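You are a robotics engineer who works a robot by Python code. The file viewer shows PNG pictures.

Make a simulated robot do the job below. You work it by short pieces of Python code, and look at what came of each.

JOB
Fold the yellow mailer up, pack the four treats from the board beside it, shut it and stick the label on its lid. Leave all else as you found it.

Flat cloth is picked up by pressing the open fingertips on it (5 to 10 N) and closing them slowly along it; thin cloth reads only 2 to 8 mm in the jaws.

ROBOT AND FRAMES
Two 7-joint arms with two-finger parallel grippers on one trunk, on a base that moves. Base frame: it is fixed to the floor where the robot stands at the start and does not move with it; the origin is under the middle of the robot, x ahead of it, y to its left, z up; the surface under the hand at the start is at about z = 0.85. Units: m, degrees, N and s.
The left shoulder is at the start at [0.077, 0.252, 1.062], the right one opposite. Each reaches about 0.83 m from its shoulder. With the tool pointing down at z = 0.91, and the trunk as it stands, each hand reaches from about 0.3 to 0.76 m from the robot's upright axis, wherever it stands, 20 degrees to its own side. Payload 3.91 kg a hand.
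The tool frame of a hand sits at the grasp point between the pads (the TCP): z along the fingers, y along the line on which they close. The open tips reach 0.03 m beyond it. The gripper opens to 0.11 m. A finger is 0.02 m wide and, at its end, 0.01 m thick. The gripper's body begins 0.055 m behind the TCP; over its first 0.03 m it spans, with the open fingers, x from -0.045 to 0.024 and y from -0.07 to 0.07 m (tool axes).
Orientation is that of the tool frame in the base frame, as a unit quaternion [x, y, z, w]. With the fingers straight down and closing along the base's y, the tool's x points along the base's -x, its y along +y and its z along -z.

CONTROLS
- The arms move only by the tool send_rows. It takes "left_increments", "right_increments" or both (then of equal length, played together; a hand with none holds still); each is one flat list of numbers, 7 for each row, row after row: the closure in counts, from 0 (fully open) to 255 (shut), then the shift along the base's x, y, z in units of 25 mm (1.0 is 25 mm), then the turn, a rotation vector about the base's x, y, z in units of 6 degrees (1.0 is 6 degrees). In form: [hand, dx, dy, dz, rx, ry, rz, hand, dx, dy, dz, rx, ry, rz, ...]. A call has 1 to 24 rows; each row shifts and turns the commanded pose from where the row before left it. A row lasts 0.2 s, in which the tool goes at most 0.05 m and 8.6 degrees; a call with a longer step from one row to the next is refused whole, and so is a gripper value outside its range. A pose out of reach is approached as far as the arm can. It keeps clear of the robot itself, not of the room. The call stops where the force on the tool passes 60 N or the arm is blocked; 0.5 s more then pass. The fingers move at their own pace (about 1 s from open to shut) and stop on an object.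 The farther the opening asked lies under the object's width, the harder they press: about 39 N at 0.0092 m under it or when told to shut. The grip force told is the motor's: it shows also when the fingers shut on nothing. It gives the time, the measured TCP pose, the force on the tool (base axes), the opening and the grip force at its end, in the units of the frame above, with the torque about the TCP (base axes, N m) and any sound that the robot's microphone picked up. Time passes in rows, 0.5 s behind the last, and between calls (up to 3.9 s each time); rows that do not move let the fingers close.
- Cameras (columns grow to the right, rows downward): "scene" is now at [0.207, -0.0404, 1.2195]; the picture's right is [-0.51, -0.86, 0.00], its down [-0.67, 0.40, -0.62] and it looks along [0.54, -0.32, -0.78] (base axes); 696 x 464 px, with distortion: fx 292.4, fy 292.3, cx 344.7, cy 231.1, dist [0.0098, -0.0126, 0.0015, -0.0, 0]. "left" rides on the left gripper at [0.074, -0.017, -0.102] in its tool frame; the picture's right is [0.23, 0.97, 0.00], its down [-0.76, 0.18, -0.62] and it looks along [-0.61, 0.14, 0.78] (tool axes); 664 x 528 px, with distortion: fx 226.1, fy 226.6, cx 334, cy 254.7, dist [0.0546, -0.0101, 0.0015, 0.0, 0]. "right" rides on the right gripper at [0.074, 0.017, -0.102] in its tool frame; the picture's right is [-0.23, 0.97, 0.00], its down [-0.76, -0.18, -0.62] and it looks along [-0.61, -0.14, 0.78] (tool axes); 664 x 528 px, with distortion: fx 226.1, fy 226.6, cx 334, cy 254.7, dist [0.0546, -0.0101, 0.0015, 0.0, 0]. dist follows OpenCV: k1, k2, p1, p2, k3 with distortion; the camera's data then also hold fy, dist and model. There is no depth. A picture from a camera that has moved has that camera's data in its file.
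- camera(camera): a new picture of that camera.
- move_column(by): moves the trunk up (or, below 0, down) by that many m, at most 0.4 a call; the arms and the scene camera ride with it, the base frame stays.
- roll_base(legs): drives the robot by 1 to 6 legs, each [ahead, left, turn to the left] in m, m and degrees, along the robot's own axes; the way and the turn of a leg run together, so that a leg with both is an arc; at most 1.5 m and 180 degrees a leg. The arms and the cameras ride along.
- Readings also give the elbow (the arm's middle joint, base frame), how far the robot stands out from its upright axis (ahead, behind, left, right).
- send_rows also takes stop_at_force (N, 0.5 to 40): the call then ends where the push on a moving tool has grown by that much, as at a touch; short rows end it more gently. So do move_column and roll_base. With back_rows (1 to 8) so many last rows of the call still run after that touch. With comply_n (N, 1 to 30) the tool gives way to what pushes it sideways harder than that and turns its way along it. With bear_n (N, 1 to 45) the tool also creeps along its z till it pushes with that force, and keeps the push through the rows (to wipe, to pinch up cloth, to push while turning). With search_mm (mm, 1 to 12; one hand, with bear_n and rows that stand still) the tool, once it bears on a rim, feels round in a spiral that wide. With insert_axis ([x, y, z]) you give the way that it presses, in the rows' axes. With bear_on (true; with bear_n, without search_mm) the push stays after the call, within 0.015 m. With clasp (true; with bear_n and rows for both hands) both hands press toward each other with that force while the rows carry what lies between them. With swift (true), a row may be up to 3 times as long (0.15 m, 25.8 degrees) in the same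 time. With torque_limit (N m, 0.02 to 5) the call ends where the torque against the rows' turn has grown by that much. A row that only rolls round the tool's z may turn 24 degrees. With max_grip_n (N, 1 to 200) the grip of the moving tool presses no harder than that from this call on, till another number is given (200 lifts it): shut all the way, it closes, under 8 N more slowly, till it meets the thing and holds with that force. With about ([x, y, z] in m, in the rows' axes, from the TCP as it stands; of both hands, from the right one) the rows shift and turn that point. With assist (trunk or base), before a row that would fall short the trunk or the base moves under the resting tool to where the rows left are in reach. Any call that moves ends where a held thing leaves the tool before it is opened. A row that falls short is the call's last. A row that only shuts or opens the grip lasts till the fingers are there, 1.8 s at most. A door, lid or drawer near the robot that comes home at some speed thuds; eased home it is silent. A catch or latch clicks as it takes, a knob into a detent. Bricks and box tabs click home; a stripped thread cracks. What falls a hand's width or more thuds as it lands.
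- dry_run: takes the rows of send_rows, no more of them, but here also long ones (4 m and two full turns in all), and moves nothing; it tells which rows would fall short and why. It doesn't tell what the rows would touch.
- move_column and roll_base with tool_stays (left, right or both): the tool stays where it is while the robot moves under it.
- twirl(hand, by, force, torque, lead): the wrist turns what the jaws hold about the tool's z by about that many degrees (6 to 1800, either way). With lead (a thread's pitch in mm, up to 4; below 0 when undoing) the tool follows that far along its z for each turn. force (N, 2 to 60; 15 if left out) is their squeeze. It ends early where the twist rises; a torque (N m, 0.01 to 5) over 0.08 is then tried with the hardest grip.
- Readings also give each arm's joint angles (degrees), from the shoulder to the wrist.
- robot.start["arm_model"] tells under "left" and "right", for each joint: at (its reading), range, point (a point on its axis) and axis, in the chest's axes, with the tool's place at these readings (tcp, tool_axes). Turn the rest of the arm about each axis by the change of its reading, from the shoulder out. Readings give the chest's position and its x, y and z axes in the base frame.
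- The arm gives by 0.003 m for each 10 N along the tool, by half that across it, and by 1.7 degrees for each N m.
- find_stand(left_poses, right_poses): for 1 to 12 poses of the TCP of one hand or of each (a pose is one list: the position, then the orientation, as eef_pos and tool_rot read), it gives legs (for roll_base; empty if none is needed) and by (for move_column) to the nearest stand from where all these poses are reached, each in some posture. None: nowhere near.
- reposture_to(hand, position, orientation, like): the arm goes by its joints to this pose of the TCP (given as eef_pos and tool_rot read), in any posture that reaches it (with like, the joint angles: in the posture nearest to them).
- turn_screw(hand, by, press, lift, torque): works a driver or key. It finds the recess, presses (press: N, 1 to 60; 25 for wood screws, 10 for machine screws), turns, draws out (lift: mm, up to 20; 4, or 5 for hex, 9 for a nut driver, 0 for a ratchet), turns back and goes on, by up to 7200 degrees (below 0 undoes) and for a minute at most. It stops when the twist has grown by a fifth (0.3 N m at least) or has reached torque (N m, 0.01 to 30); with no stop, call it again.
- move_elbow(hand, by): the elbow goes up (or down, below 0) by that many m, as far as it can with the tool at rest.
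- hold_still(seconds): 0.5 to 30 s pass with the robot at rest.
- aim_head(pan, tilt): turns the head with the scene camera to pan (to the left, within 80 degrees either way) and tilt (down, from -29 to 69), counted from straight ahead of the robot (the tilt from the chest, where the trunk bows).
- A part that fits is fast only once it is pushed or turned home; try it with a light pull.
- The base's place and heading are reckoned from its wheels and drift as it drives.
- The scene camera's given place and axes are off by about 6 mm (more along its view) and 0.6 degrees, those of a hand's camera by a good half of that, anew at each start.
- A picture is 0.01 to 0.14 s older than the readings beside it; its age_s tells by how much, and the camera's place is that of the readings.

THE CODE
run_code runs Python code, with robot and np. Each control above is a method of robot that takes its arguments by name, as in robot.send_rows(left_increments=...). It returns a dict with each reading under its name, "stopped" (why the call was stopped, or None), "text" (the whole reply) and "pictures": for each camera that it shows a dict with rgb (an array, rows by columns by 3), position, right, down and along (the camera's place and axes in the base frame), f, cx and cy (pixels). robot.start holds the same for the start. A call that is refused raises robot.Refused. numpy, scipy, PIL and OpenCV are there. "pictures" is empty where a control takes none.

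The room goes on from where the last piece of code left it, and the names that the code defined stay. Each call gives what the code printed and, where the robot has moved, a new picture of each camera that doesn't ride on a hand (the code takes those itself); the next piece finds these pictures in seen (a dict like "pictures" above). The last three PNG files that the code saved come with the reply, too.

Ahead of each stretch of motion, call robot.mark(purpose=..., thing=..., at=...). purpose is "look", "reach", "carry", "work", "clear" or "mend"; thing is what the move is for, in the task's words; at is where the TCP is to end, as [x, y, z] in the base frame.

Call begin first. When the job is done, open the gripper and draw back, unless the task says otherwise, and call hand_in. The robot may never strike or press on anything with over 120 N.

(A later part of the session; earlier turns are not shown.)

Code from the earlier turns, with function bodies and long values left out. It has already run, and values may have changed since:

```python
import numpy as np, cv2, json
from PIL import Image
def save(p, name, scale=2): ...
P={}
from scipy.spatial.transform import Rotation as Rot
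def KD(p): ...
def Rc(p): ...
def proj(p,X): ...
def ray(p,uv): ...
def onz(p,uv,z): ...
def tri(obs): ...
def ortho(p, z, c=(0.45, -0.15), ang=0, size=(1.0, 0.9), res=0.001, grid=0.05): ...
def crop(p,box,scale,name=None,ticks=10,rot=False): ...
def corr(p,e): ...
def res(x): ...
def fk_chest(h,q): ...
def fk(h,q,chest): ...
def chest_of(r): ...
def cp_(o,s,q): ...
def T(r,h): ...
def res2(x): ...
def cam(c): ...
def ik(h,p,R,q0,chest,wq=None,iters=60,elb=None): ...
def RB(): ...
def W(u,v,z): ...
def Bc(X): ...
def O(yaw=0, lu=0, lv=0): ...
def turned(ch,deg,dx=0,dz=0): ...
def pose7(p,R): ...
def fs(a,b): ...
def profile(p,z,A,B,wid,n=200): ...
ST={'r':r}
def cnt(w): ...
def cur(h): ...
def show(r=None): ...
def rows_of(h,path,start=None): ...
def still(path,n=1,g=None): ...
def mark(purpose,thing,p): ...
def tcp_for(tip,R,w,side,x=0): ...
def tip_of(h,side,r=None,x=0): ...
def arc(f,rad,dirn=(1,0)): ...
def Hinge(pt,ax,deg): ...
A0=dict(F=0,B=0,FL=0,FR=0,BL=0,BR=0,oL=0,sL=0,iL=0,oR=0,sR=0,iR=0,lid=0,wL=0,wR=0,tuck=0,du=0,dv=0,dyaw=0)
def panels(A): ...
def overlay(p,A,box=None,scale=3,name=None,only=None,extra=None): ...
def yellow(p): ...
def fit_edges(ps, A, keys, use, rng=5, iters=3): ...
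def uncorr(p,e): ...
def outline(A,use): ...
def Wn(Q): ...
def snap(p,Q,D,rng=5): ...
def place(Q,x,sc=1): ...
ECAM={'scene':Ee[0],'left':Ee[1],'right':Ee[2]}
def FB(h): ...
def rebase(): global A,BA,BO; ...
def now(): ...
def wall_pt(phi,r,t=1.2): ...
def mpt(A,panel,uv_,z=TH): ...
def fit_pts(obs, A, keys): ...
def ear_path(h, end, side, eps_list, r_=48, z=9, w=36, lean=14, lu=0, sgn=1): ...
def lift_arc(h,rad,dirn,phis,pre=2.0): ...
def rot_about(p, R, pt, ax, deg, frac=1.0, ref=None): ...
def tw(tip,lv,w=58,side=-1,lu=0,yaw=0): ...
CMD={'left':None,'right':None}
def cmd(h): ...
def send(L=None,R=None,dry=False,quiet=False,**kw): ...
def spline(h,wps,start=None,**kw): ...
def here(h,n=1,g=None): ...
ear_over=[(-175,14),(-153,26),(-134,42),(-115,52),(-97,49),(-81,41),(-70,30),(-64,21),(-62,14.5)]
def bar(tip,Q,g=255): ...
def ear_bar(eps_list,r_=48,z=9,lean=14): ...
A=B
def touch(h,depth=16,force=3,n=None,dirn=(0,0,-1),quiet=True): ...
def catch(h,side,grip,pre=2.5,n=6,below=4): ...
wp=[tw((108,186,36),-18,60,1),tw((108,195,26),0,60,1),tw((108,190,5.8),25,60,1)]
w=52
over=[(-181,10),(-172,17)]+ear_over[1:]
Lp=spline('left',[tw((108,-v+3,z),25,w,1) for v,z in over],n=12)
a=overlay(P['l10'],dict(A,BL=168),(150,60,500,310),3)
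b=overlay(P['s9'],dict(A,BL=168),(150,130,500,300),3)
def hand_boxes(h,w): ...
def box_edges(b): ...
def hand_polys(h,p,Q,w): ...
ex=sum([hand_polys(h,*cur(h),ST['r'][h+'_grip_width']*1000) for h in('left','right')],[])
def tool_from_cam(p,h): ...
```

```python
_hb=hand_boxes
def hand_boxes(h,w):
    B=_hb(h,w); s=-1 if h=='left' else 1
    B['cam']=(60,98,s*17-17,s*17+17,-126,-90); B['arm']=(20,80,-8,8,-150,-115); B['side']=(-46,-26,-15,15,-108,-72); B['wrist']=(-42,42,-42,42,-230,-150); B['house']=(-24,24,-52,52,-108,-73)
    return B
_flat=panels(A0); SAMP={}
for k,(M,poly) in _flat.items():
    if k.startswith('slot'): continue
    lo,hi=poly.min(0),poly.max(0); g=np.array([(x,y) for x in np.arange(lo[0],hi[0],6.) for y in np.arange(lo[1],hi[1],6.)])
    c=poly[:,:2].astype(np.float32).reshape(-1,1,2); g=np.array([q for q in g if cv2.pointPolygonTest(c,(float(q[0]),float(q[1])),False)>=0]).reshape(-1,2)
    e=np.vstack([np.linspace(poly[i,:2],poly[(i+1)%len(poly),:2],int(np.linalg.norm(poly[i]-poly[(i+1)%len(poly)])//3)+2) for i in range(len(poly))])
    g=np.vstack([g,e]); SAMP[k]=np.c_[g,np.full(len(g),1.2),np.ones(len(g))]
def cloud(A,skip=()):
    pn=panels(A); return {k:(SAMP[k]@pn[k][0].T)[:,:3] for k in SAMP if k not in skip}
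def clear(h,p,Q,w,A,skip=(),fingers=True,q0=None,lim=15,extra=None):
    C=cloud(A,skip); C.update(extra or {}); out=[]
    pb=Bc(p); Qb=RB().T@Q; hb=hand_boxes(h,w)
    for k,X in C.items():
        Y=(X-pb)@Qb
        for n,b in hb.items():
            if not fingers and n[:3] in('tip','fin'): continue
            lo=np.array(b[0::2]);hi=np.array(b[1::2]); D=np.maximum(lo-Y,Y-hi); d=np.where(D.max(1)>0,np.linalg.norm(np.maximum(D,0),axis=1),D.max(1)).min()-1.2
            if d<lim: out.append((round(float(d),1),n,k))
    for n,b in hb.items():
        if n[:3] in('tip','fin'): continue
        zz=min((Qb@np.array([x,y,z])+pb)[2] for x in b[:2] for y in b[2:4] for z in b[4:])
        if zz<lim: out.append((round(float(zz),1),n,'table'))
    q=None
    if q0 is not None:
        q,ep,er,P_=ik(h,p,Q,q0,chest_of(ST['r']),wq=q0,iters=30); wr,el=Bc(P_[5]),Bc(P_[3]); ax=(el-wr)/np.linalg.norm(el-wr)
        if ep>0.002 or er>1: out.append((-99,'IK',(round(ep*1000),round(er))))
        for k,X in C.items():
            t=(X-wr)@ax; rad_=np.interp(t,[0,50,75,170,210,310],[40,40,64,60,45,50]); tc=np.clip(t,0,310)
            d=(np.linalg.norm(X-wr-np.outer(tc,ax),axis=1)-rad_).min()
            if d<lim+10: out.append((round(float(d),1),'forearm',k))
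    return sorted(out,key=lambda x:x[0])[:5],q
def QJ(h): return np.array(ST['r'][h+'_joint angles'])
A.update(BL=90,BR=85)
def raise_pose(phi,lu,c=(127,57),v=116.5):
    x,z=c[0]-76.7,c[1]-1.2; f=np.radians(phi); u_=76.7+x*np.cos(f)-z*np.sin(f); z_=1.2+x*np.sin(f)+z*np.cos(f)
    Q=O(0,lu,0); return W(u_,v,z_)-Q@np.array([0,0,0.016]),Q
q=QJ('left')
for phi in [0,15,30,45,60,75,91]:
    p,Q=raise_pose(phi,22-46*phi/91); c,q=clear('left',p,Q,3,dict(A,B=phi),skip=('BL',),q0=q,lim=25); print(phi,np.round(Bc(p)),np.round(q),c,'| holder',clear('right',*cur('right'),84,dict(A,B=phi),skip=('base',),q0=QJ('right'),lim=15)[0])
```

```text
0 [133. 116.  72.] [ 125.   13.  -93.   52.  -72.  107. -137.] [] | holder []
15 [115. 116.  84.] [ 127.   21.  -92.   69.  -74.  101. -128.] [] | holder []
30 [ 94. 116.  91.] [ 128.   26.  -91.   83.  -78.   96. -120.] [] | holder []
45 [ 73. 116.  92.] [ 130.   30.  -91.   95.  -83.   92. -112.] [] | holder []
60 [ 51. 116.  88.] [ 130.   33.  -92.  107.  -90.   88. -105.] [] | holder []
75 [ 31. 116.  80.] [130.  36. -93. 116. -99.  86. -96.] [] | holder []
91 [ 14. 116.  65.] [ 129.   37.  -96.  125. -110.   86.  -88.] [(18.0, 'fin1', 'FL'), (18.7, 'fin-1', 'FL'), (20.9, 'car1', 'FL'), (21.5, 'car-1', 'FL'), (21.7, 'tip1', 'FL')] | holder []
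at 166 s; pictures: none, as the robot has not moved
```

```python
pp,Qp=raise_pose(0,22)
wp=[tw((110,82,41),23,52,1),tw((113,106,54),16,48,1,lu=8),tw((118,130,50),5,40,1,lu=17),(pp+RB()@np.array([0,0.001,0]),Qp,cnt(30))]
Lp=spline('left',wp,n=8)
send(L=Lp,dry=True)
mark('reach','left back ear: pinch it as a lever for the back wall',pp)
send(L=Lp)
P['l10']=cam('left')
send(L=[(pp,Qp,255)]*3,max_grip_n=30)
P['l11']=cam('left'); P['s9']=cam('scene')
Image.fromarray(np.hstack([overlay(P[k],A,(200,100,460,310),3) for k in('l10','l11')])).save('h.png')
```

```text
dry 8 rows: every row is in reach
t 168.2 stopped: None
  left uvz [132.6 118.4  72.1] yaw 0.2 lu 22.1 lv 0.1 F [-0.4 -0.  -0.6] T [-0.    0.01 -0.01] w 30.2 g 0.1 q [125, 14, -93, 52, -71, 107, -137]
  right uvz [ -5.6 -35.9  33. ] yaw -0.9 lu -0.1 lv 0.1 F [-1.1 -3.3 28.5] T [-0.19  0.07 -0.06] w 84.3 g 0.1 q [125, 18, -95, 103, 93, -86, 83]
  > left joints allow a turn about the tool's z of: [30.0, -320.0]
t 169.2 stopped: None
  left uvz [134.7 116.1  70. ] yaw 0.1 lu 22.0 lv 0.0 F [0.6 0.6 0.4] T [-0.03  0.03 -0.04] w 2.7 g 31.8 q [125, 13, -94, 52, -71, 106, -137]
  right uvz [ -5.6 -35.9  33. ] yaw -0.9 lu -0.1 lv 0.1 F [-1.2 -4.5 27.3] T [-0.12  0.08 -0.03] w 84.3 g 0.1 q [125, 18, -95, 103, 93, -86, 83]
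  > left joints allow a turn about the tool's z of: [30.0, -320.0]
at 169 s; pictures: scene, h.png
```

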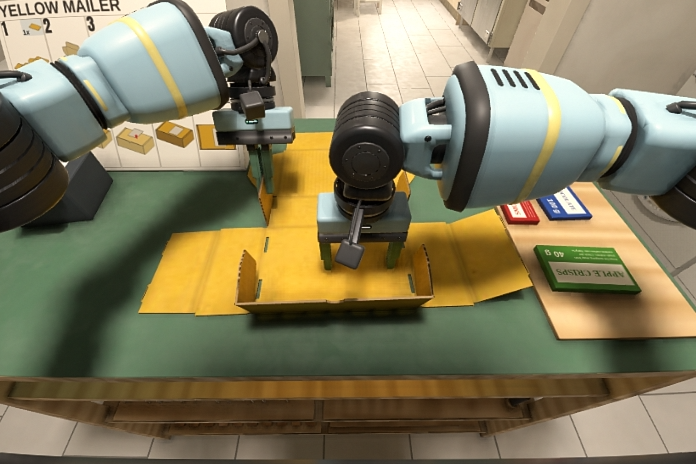

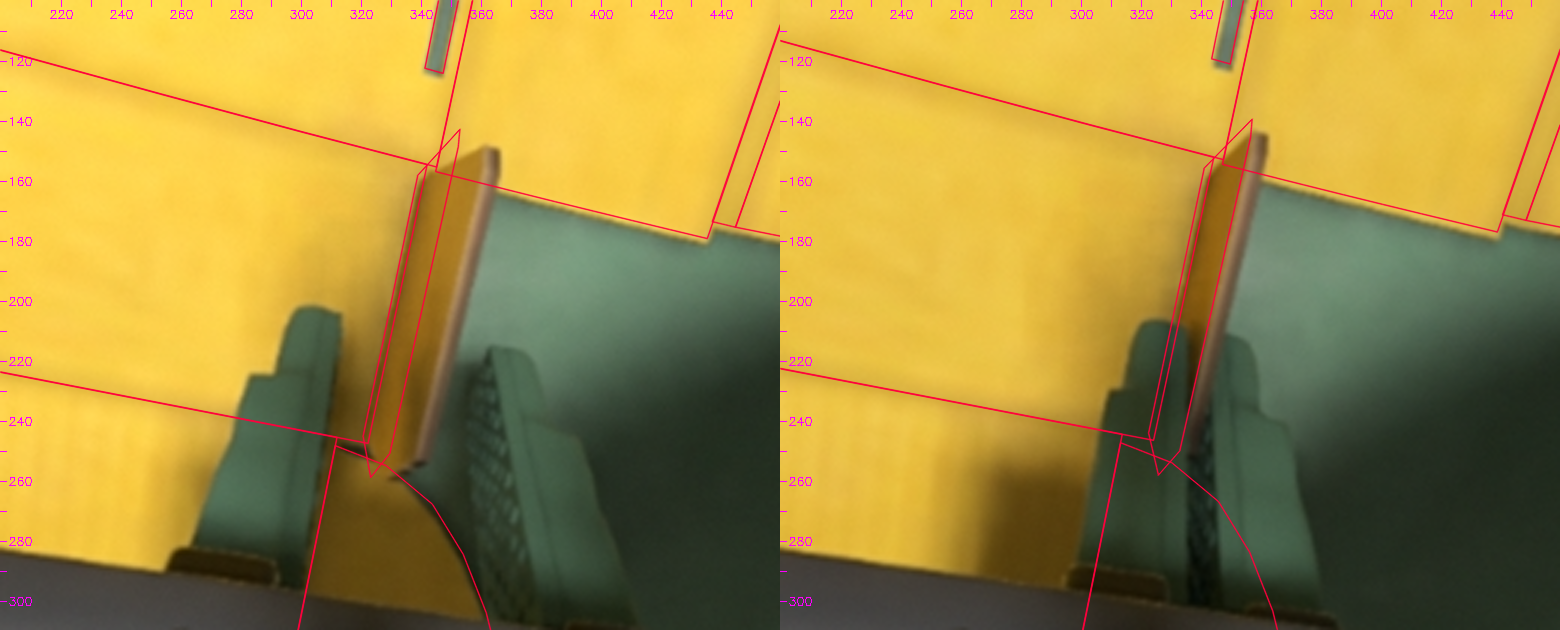

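```python
phis=[3,8,15,22,30,38,46,54,62,69,75,80,84]
Lp=[raise_pose(f,22-46*f/91)+(255,) for f in phis]
send(L=Lp,dry=True)
mark('work','back wall of the mailer: fold it up',Lp[-1][0])
send(L=still(Lp,1))
P['l11']=cam('left'); P['s9']=cam('scene'); P['r9']=cam('right')
overlay(P['s9'],dict(A,B=84),(150,0,600,340),3,'o1.png')
overlay(P['l11'],dict(A,B=84),(100,50,560,310),3,'h.png');
```

```text
dry 13 rows: every row is in reach
t 172.2 stopped: None
  left uvz [ 26.5 117.3  78.9] yaw 1.3 lu -22.8 lv -0.7 F [ 8.5  7.7 12.2] T [ 0.3  -0.88  0.43] w 2.2 g 39.5 q [134, 36, -99, 122, -105, 84, -89]
  right uvz [ -6.6 -34.9  33.4] yaw 0.3 lu 0.1 lv 0.0 F [-5.6 -2.3 28. ] T [-0.12  0.11  0.56] w 84.3 g 0.1 q [126, 18, -95, 103, 93, -86, 82]
  > left joints allow a turn about the tool's z of: [80.0, -270.0]
at 172 s; pictures: scene, o1.png, h.png
```

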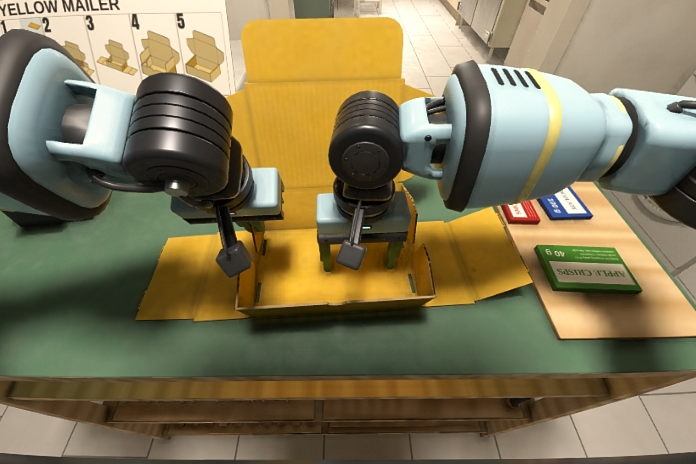

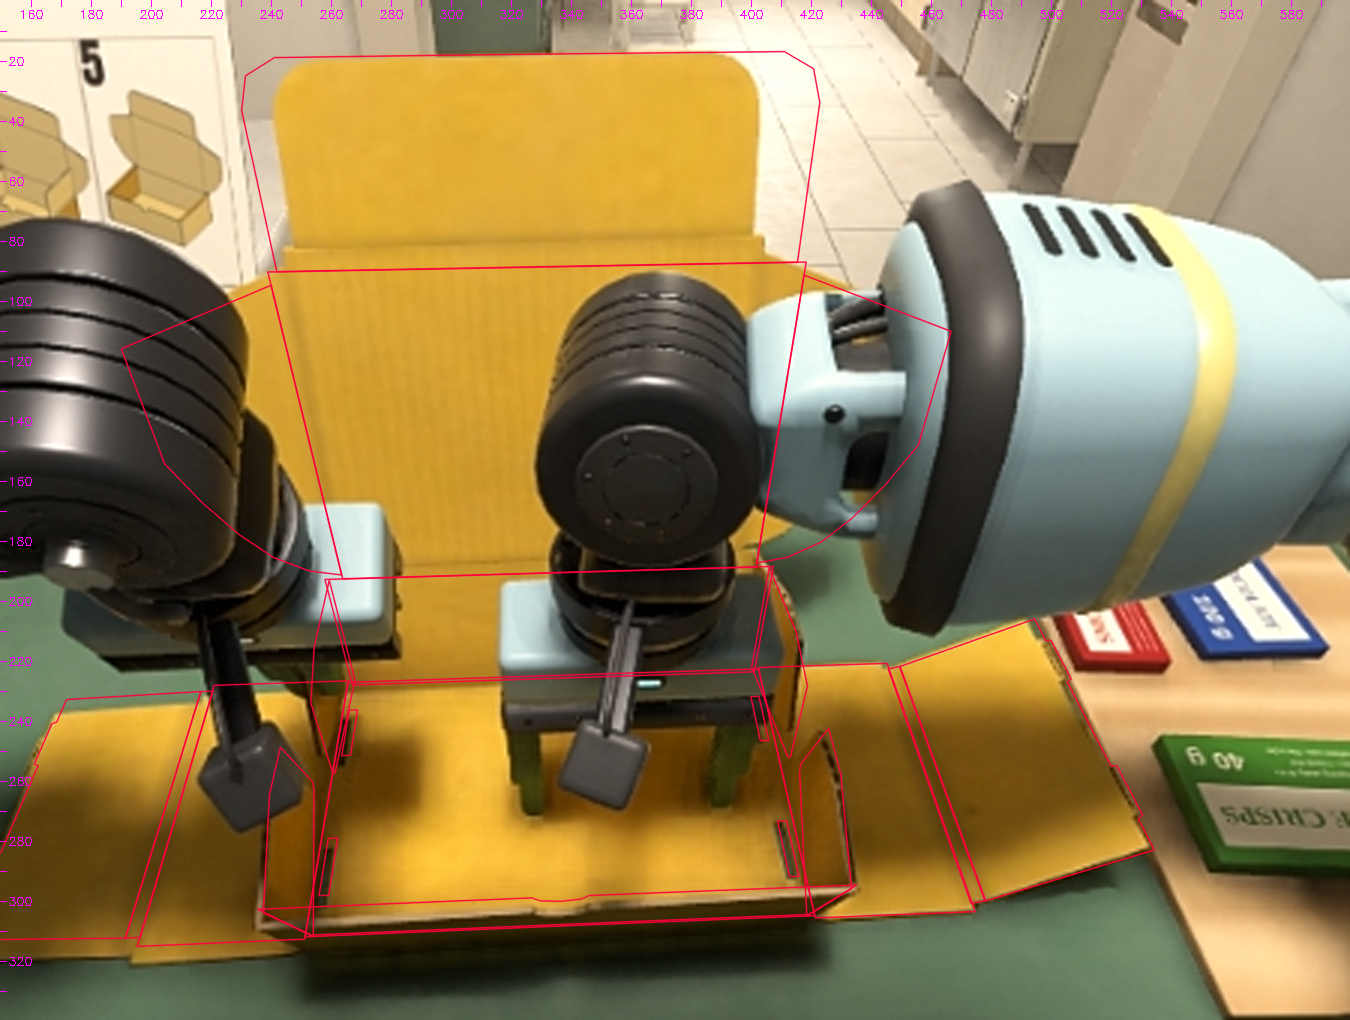

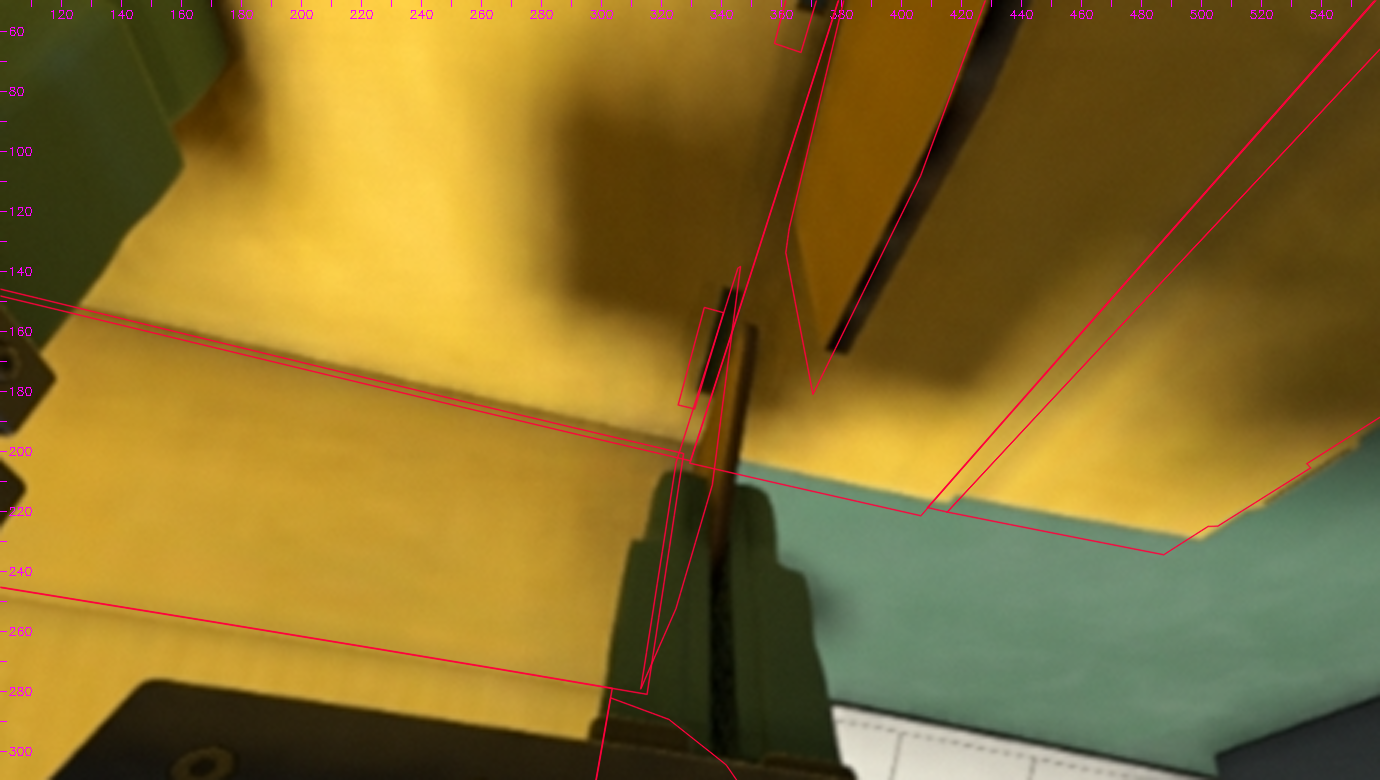

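```python
Lp=[raise_pose(f,-21)+(255,) for f in [84,84,86,88,90,90]]
mark('work','back wall of the mailer: fold it up',Lp[-1][0])
send(L=Lp,max_grip_n=7)
P['l11']=cam('left'); P['s9']=cam('scene'); P['r9']=cam('right')
B=fit_edges([P['s9']],dict(A,B=85,dyaw=1,du=-2),['du','dv','dyaw'],['iL','oL','oR'])
overlay(P['s9'],B,(150,0,600,340),3,'o1.png')
overlay(P['l11'],B,(100,50,560,310),3,'h.png');
```

```text
t 173.6 stopped: None
  left uvz [ 16.8 117.7  69.2] yaw 0.3 lu -21.3 lv -0.1 F [-0.4  3.7  8.2] T [ 0.17 -0.17  0.25] w 3.4 g 8.3 q [133, 36, -99, 123, -105, 83, -89]
  right uvz [ -6.7 -34.9  33.4] yaw 0.3 lu -0.0 lv -0.0 F [-3.7 -0.6 27.3] T [-0.16  0.1   0.57] w 84.3 g 0.1 q [126, 18, -95, 103, 93, -86, 82]
  > left joints allow a turn about the tool's z of: [80.0, -270.0]
{'du': -3.65, 'dv': 1.37, 'dyaw': 1.35} n 75 med 0.15
at 174 s; pictures: scene, o1.png, h.png
```

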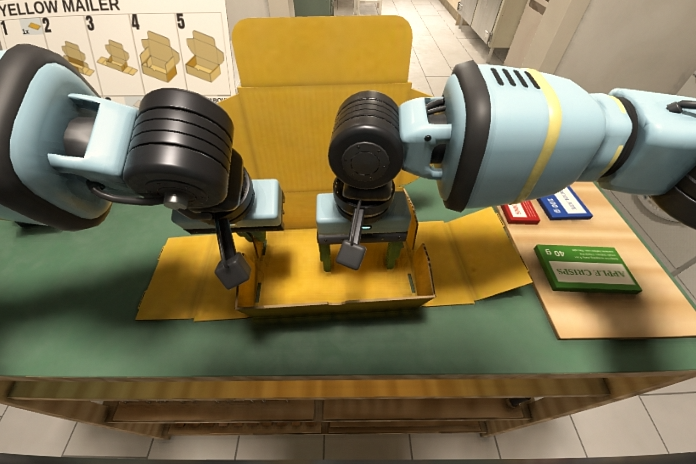

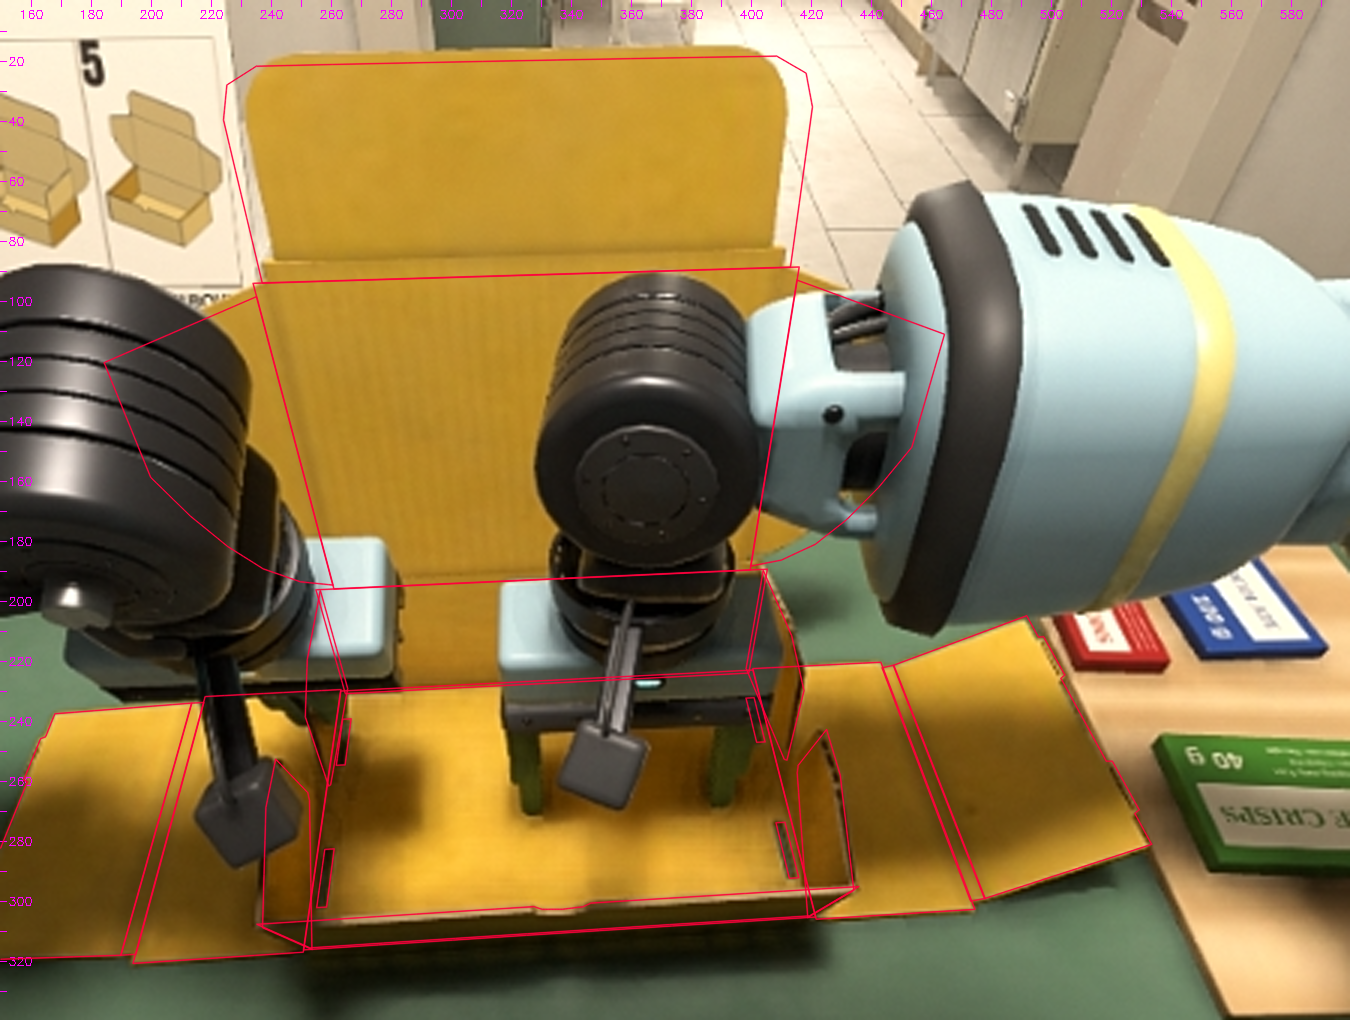

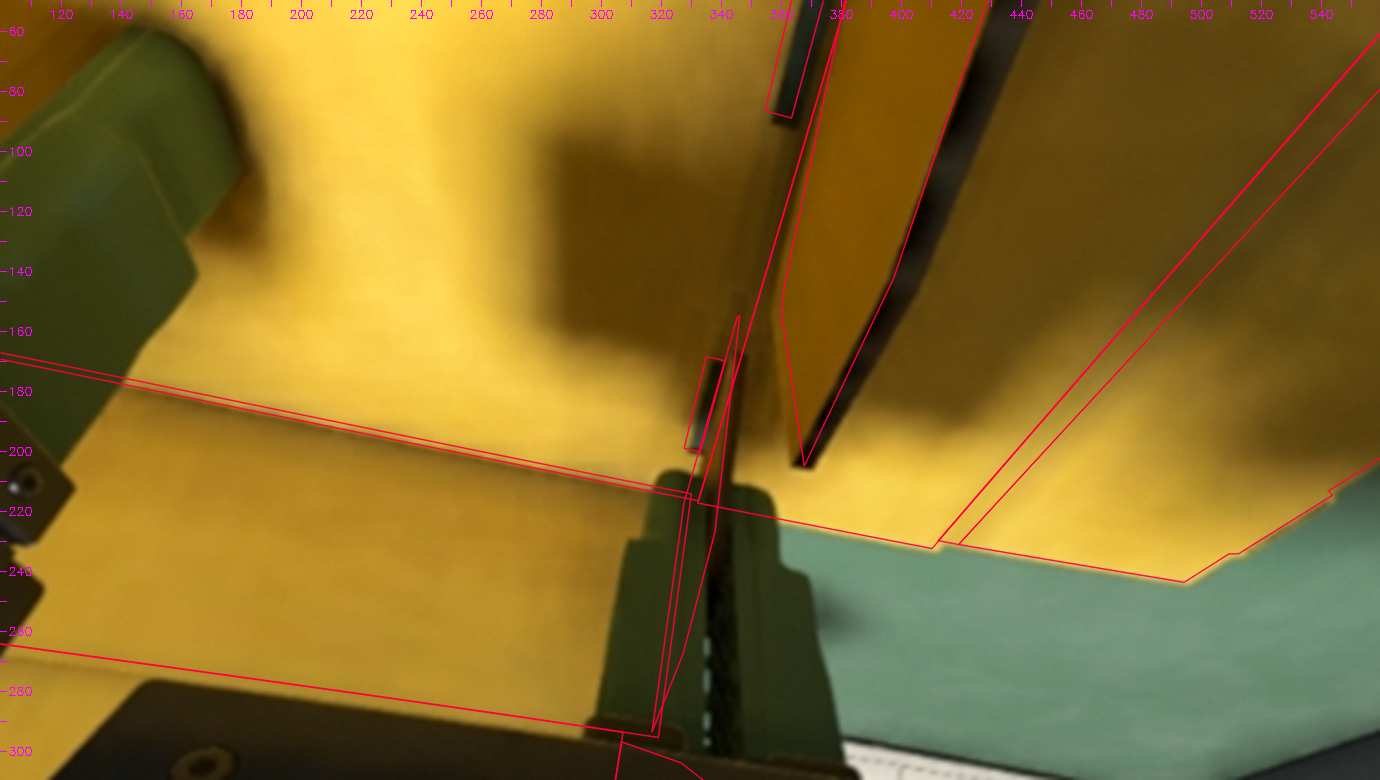

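```python
A=dict(B,B=82); rebase(); show()
p,Q=cmd('left'); print(Bc(p))
tgt=p+RB()@np.array([-0.0085,0.001,-0.008])
Q2=O(0,-21,0)
mark('work','back wall of the mailer: fold it up',tgt)
send(L=still(spline('left',[(tgt,Q2,255)],n=4),1))
P['l11']=cam('left'); P['s9']=cam('scene'); P['r9']=cam('right')
overlay(P['s9'],dict(A,B=90),(150,0,600,340),3,'o1.png')
overlay(P['l11'],dict(A,B=90),(100,50,560,310),3,'h.png');
```

```text
t 173.6 stopped: None
  left uvz [ 23.1 115.8  69.2] yaw -1.0 lu -21.3 lv 0.4 F [-0.3  3.7  8.2] T [ 0.17 -0.18  0.25] w 3.4 g 8.3 q [133, 36, -99, 123, -105, 83, -89]
  right uvz [ -3.9 -36.2  33.4] yaw -1.0 lu -0.0 lv -0.0 F [-3.7 -0.5 27.3] T [-0.16  0.11  0.57] w 84.3 g 0.1 q [126, 18, -95, 103, 93, -86, 82]
  > left joints allow a turn about the tool's z of: [80.0, -270.0]
[ 21.52637264 114.65813337  66.43728682]
t 174.9 stopped: None
  left uvz [ 14.8 116.3  59.7] yaw 0.3 lu -21.3 lv -0.1 F [1.8 2.4 4.1] T [ 0.08 -0.14  0.16] w 2.9 g 6.7 q [132, 36, -100, 125, -106, 84, -86]
  right uvz [ -3.8 -36.2  33.4] yaw -1.0 lu -0.0 lv -0.0 F [-4.8 -1.9 27.6] T [-0.14  0.18  0.54] w 84.3 g 0.2 q [126, 18, -95, 103, 93, -86, 82]
  > left joints allow a turn about the tool's z of: [90.0, -270.0]
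at 175 s; pictures: scene, o1.png, h.png
```

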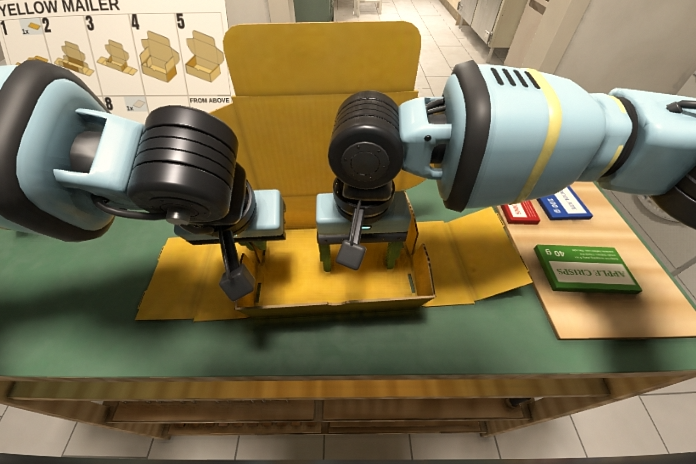

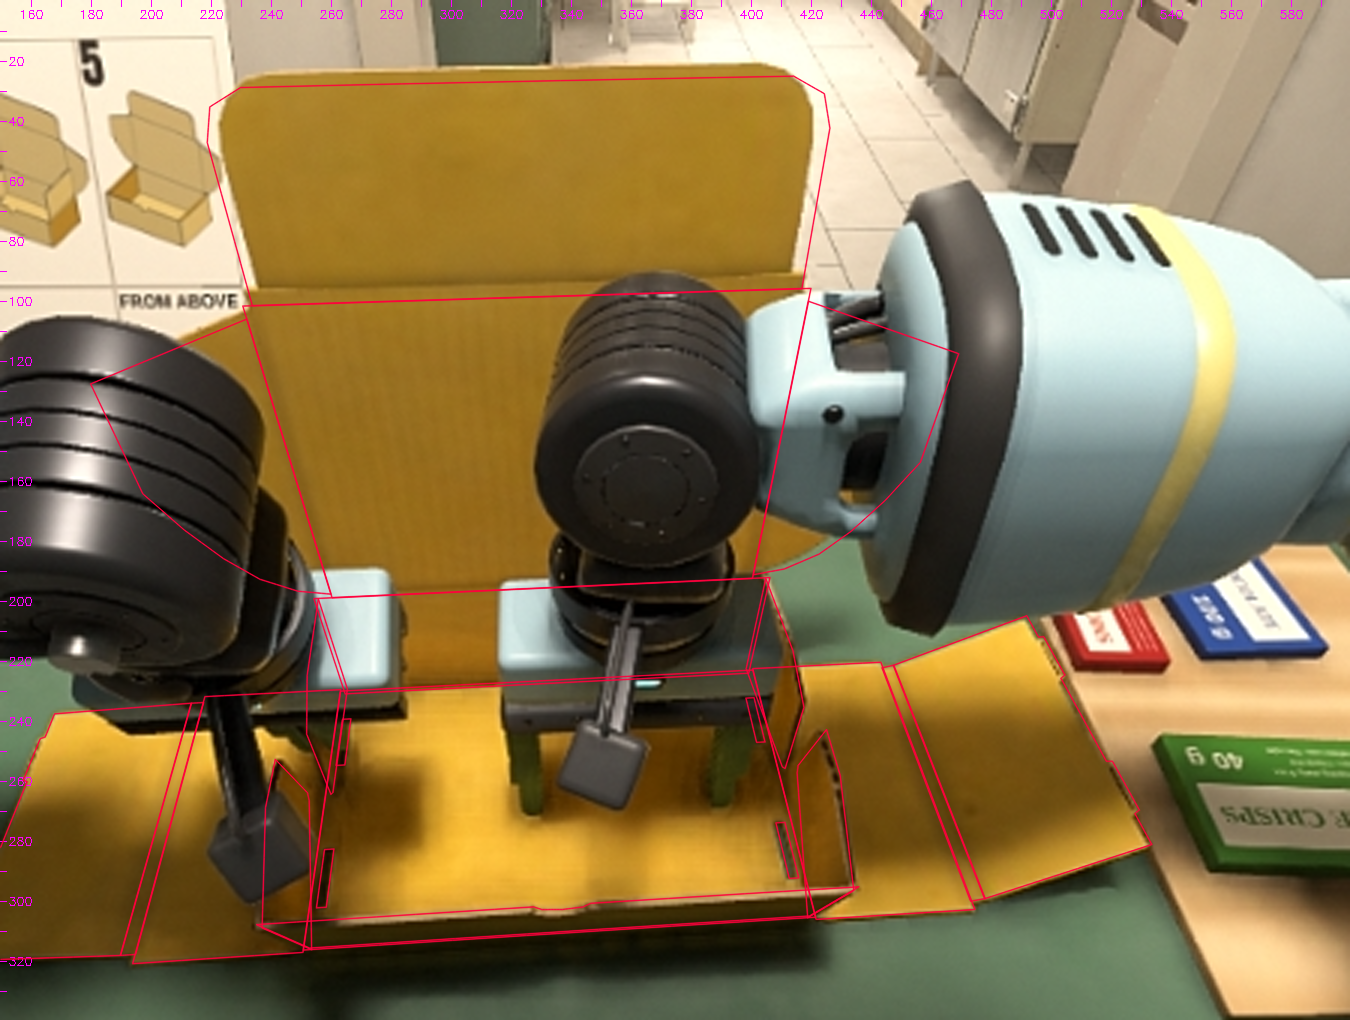

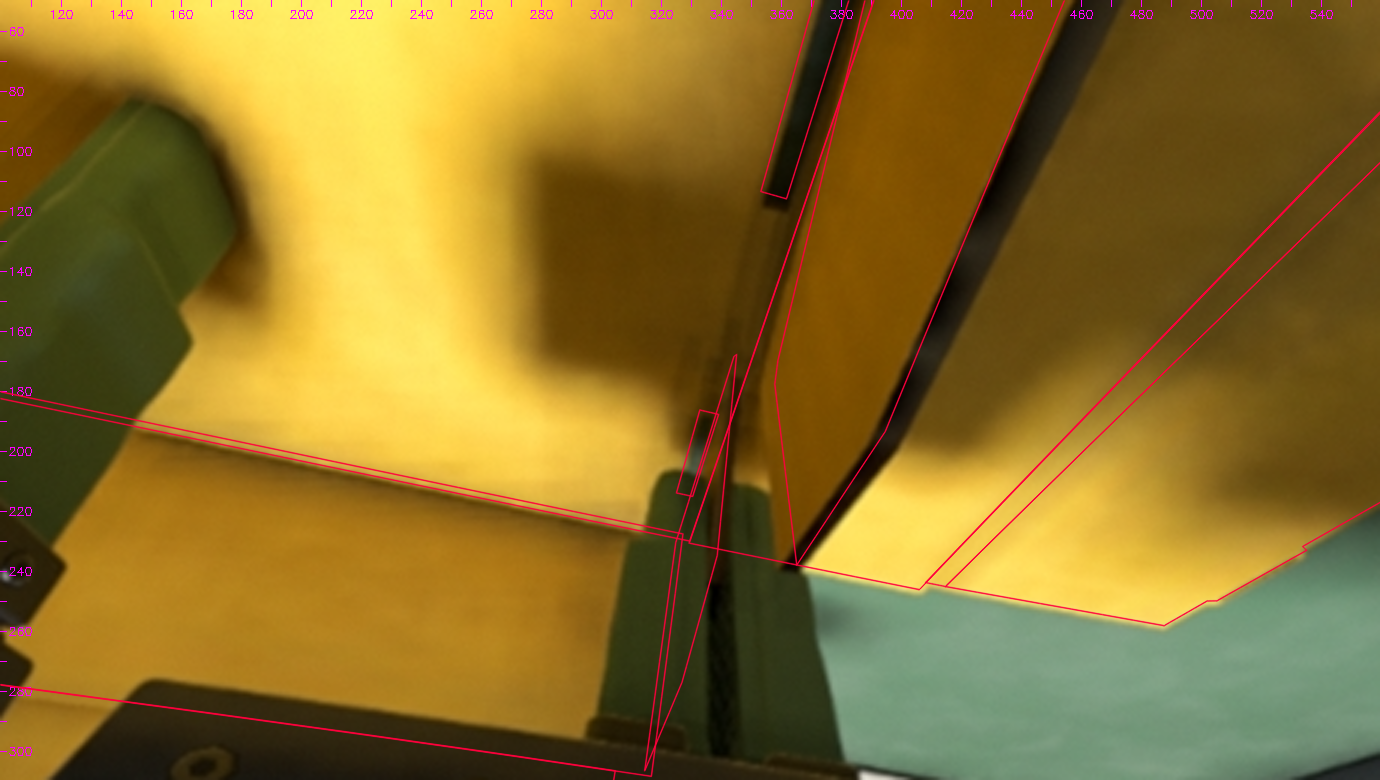

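```python
p,Q=cmd('left')
tgt=p+RB()@np.array([-0.002,0.0005,-0.0045])
mark('work','back wall of the mailer: hold it upright',tgt)
send(L=spline('left',[(tgt,Q,255)],n=2),quiet=True); print(FB('left'))
send(L=here('left',1,255),max_grip_n=200)
P['l11']=cam('left'); P['s9']=cam('scene'); P['r9']=cam('right')
a=overlay(P['s9'],dict(A,B=91),(200,0,560,340),3)
Image.fromarray(a).save('o1.png')
overlay(P['r9'],dict(A,B=91),None,2,'h.png');
```

```text
[-0.17326786  2.97825087  5.5       ]
t 176.2 stopped: None
  left uvz [ 12.5 115.3  55.5] yaw 0.4 lu -21.2 lv 0.0 F [-2.   2.3  5.6] T [ 0.03 -0.1   0.16] w 2.1 g 39.3 q [132, 36, -100, 125, -106, 84, -85]
  right uvz [ -3.8 -36.2  33.4] yaw -1.0 lu -0.0 lv -0.0 F [-3.4 -2.1 27.6] T [-0.13  0.17  0.56] w 84.3 g 0.0 q [126, 18, -95, 103, 93, -86, 82]
  > left joints allow a turn about the tool's z of: [90.0, -270.0]
at 176 s; pictures: scene, o1.png, h.png
```

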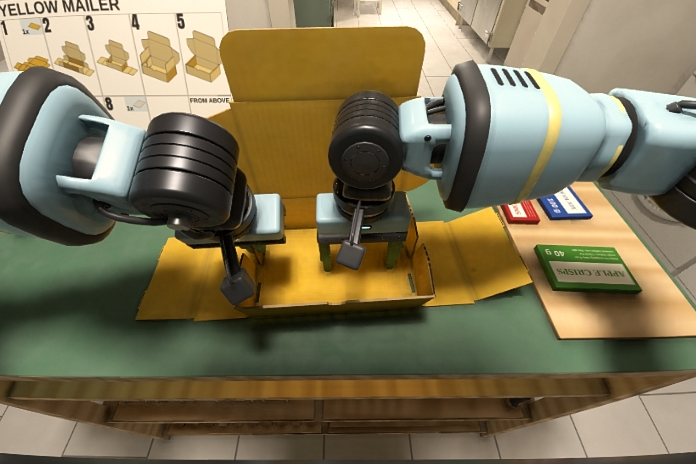

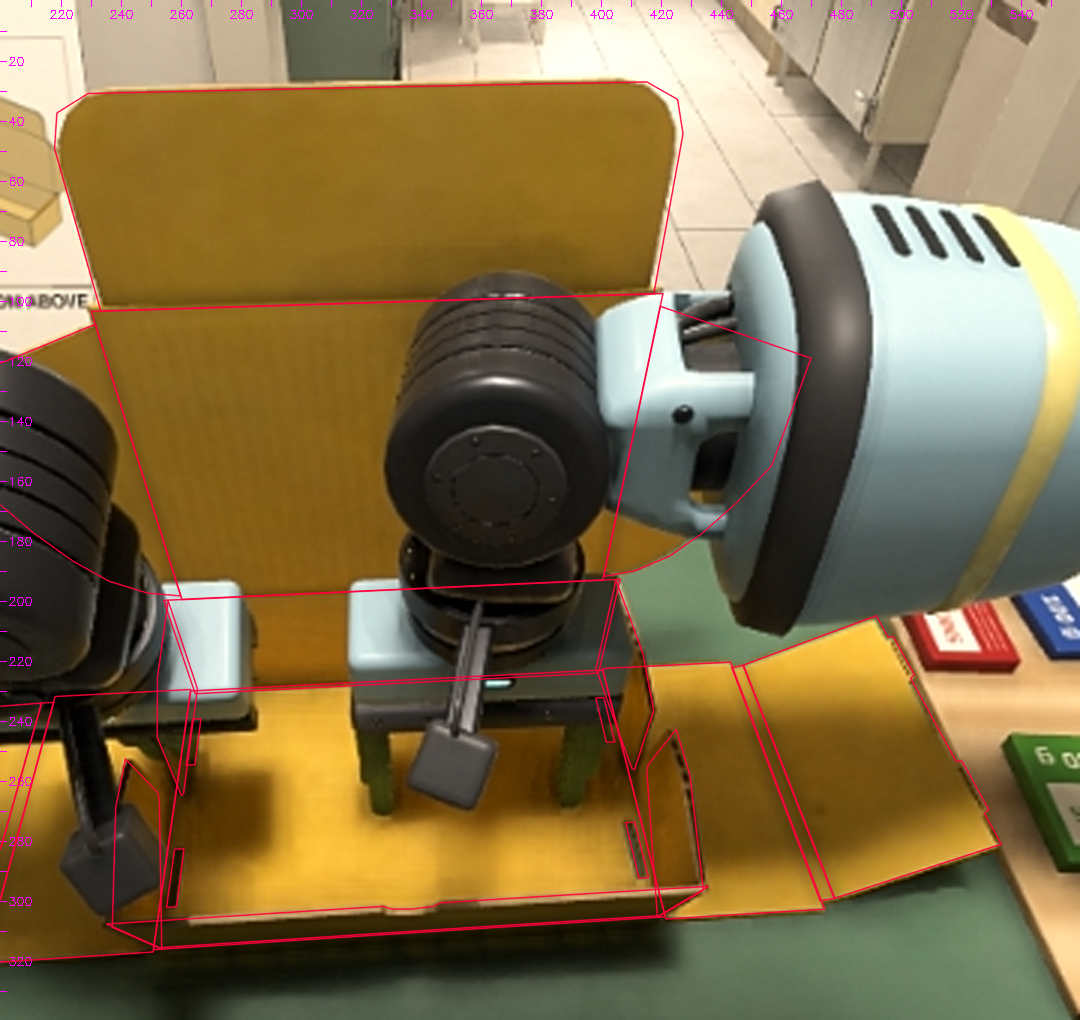

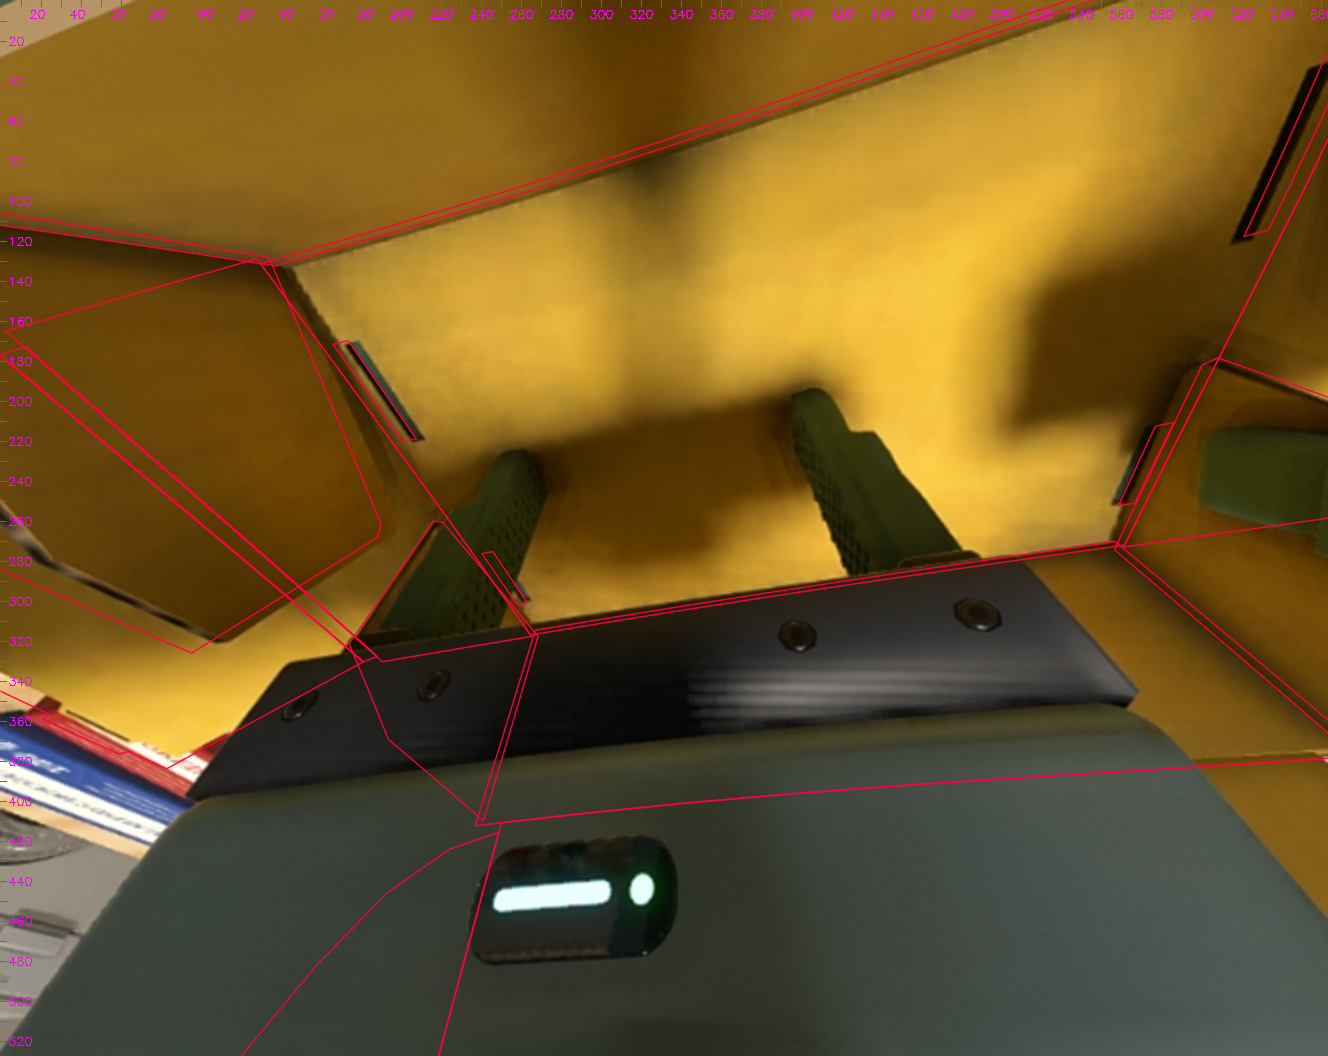

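```python
A.update(B=91.5,F=73,BL=90,BR=86,FR=85,FL=86)
def ear_top(Fdeg,u0,u1,ear='FR'):
    X=cloud(dict(A,F=Fdeg))[ear]; m=(X[:,0]>=u0)&(X[:,0]<=u1); return X[m][np.argmax(X[m][:,2])]
print(ear_top(73,-32,-12),ear_top(82,-25,-5),ear_top(90.5,-18,2))
def chain(phi,th,r_,side=-1,off=1.5):
    f,m,t=np.radians([phi,phi+th/2,phi+th])
    s=75.3*np.cos(f)+6.7*np.cos(m)+r_*np.cos(t)+off*np.sin(t); z=1.2+75.3*np.sin(f)+6.7*np.sin(m)+r_*np.sin(t)-off*np.cos(t)
    return side*(118+s),z
def backpose(u,vz,lean,w,side=-1,g=None):
    # place the inner finger's back tip edge at (u, v, z)
    Q=O(0,0,side*lean); y=-side*(w/2+9)
    return (W(u,*vz)-Q@np.array([0,y,29.3])/1000,Q,cnt(w) if g is None else g)
print(chain(0,32,73.7))
pr,Qr=cur('right')
w1=[(pr+[0,0,0.02],Qr,cnt(6)),(W(-10,-55,105),O(0)),bar((-23,-105,92),O(0),cnt(6)),bar((-23,-120,82),O(0),cnt(6))]
Rp=spline('right',w1,n=8)
Rp+=spline('right',[bar((-16,-120,72),O(0),cnt(6)),bar((-8,-120,63.5),O(0),cnt(6))],n=4,start=Rp[-1][:2],smooth=False)
Rp=still(Rp,1)
send(R=Rp,dry=True)
q=QJ('right')
for p,Q,g in Rp: c,q=clear('right',p,Q,6,A,skip=('base',),q0=q,lim=12); print(np.round(Bc(p)),c)
```

```text
[ -29.36747386 -120.92659051   78.0778895 ] [ -23.21542988 -120.49081179   71.58863079] [ -15.87794432 -120.27292244   64.22163384]
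(np.float64(-263.03647694586516), np.float64(40.82974791372645))
dry 13 rows: every row is in reach
[ -3. -37.  35.] []
[ -4. -38.  58.] []
[ -7. -46.  80.] []
[-10. -54. 102.] []
[-15. -74. 111.] []
[-21. -95. 119.] []
[ -23. -112.  117.] [(7.2, 'tip-1', 'FR')]
[ -23. -120.  112.] [(2.9, 'tip-1', 'FR'), (3.7, 'tip1', 'FR')]
[ -20. -120.  107.] [(0.4, 'tip-1', 'FR'), (2.7, 'tip1', 'FR')]
[ -16. -120.  102.] [(0.4, 'tip-1', 'FR'), (3.0, 'tip1', 'FR')]
[ -12. -120.   98.] [(0.4, 'tip-1', 'FR'), (3.2, 'tip1', 'FR'), (11.4, 'tip1', 'BR'), (11.5, 'tip-1', 'BR')]
[  -8. -120.   94.] [(1.1, 'tip-1', 'FR'), (3.5, 'tip1', 'FR'), (5.9, 'tip1', 'BR'), (5.9, 'tip-1', 'BR'), (11.7, 'fin-1', 'FR')]
[  -8. -120.   94.] [(1.1, 'tip-1', 'FR'), (3.5, 'tip1', 'FR'), (5.9, 'tip1', 'BR'), (5.9, 'tip-1', 'BR'), (11.7, 'fin-1', 'FR')]
at 176 s; pictures: scene
```

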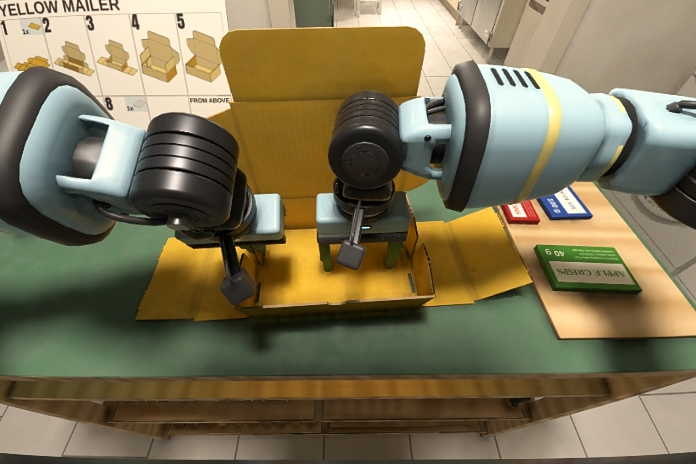

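```python
w1=[(pr+[0,0,0.02],Qr,255),(W(-10,-55,105),O(0)),bar((-23,-103,92),O(0)),bar((-23,-118,82),O(0))]
Rp=spline('right',w1,n=8)
Rp+=spline('right',[bar((-16,-118,72),O(0)),bar((-8,-118,63.5),O(0))],n=4,start=Rp[-1][:2],smooth=False,g=255)
Rp=still(Rp,1)
mark('work','front wall of the mailer: stand it upright by its ear',Rp[-1][0])
send(R=Rp,max_grip_n=15)
P['s9']=cam('scene'); P['r9']=cam('right')
B=fit_edges([P['s9']],dict(A,F=90),['du','dv','dyaw'],['iL','oL','oR'])
a=overlay(P['s9'],B,(130,170,560,340),3); b=overlay(P['r9'],B,(130,60,560,310),3)
Image.fromarray(np.vstack([a,b])).save('o1.png')
```

```text
t 179.3 stopped: None
  left uvz [ 14.3 115.2  55.2] yaw 0.1 lu -21.5 lv 0.0 F [-0.5  1.7  7.2] T [ 0.04 -0.24  0.02] w 2.1 g 38.9 q [132, 36, -100, 125, -107, 83, -85]
  right uvz [  -9.4 -117.    91.4] yaw 0.5 lu -0.1 lv 0.2 F [0.  0.  0.1] T [-0.02 -0.05  0.  ] w 24.6 g 0.5 q [129, 32, -90, 111, 98, -92, 75]
  > right joints allow a turn about the tool's z of: [100.0, -240.0]
{'du': 0.09, 'dv': -0.55, 'dyaw': -0.84} n 61 med 0.18
at 180 s; pictures: scene, o1.png
```

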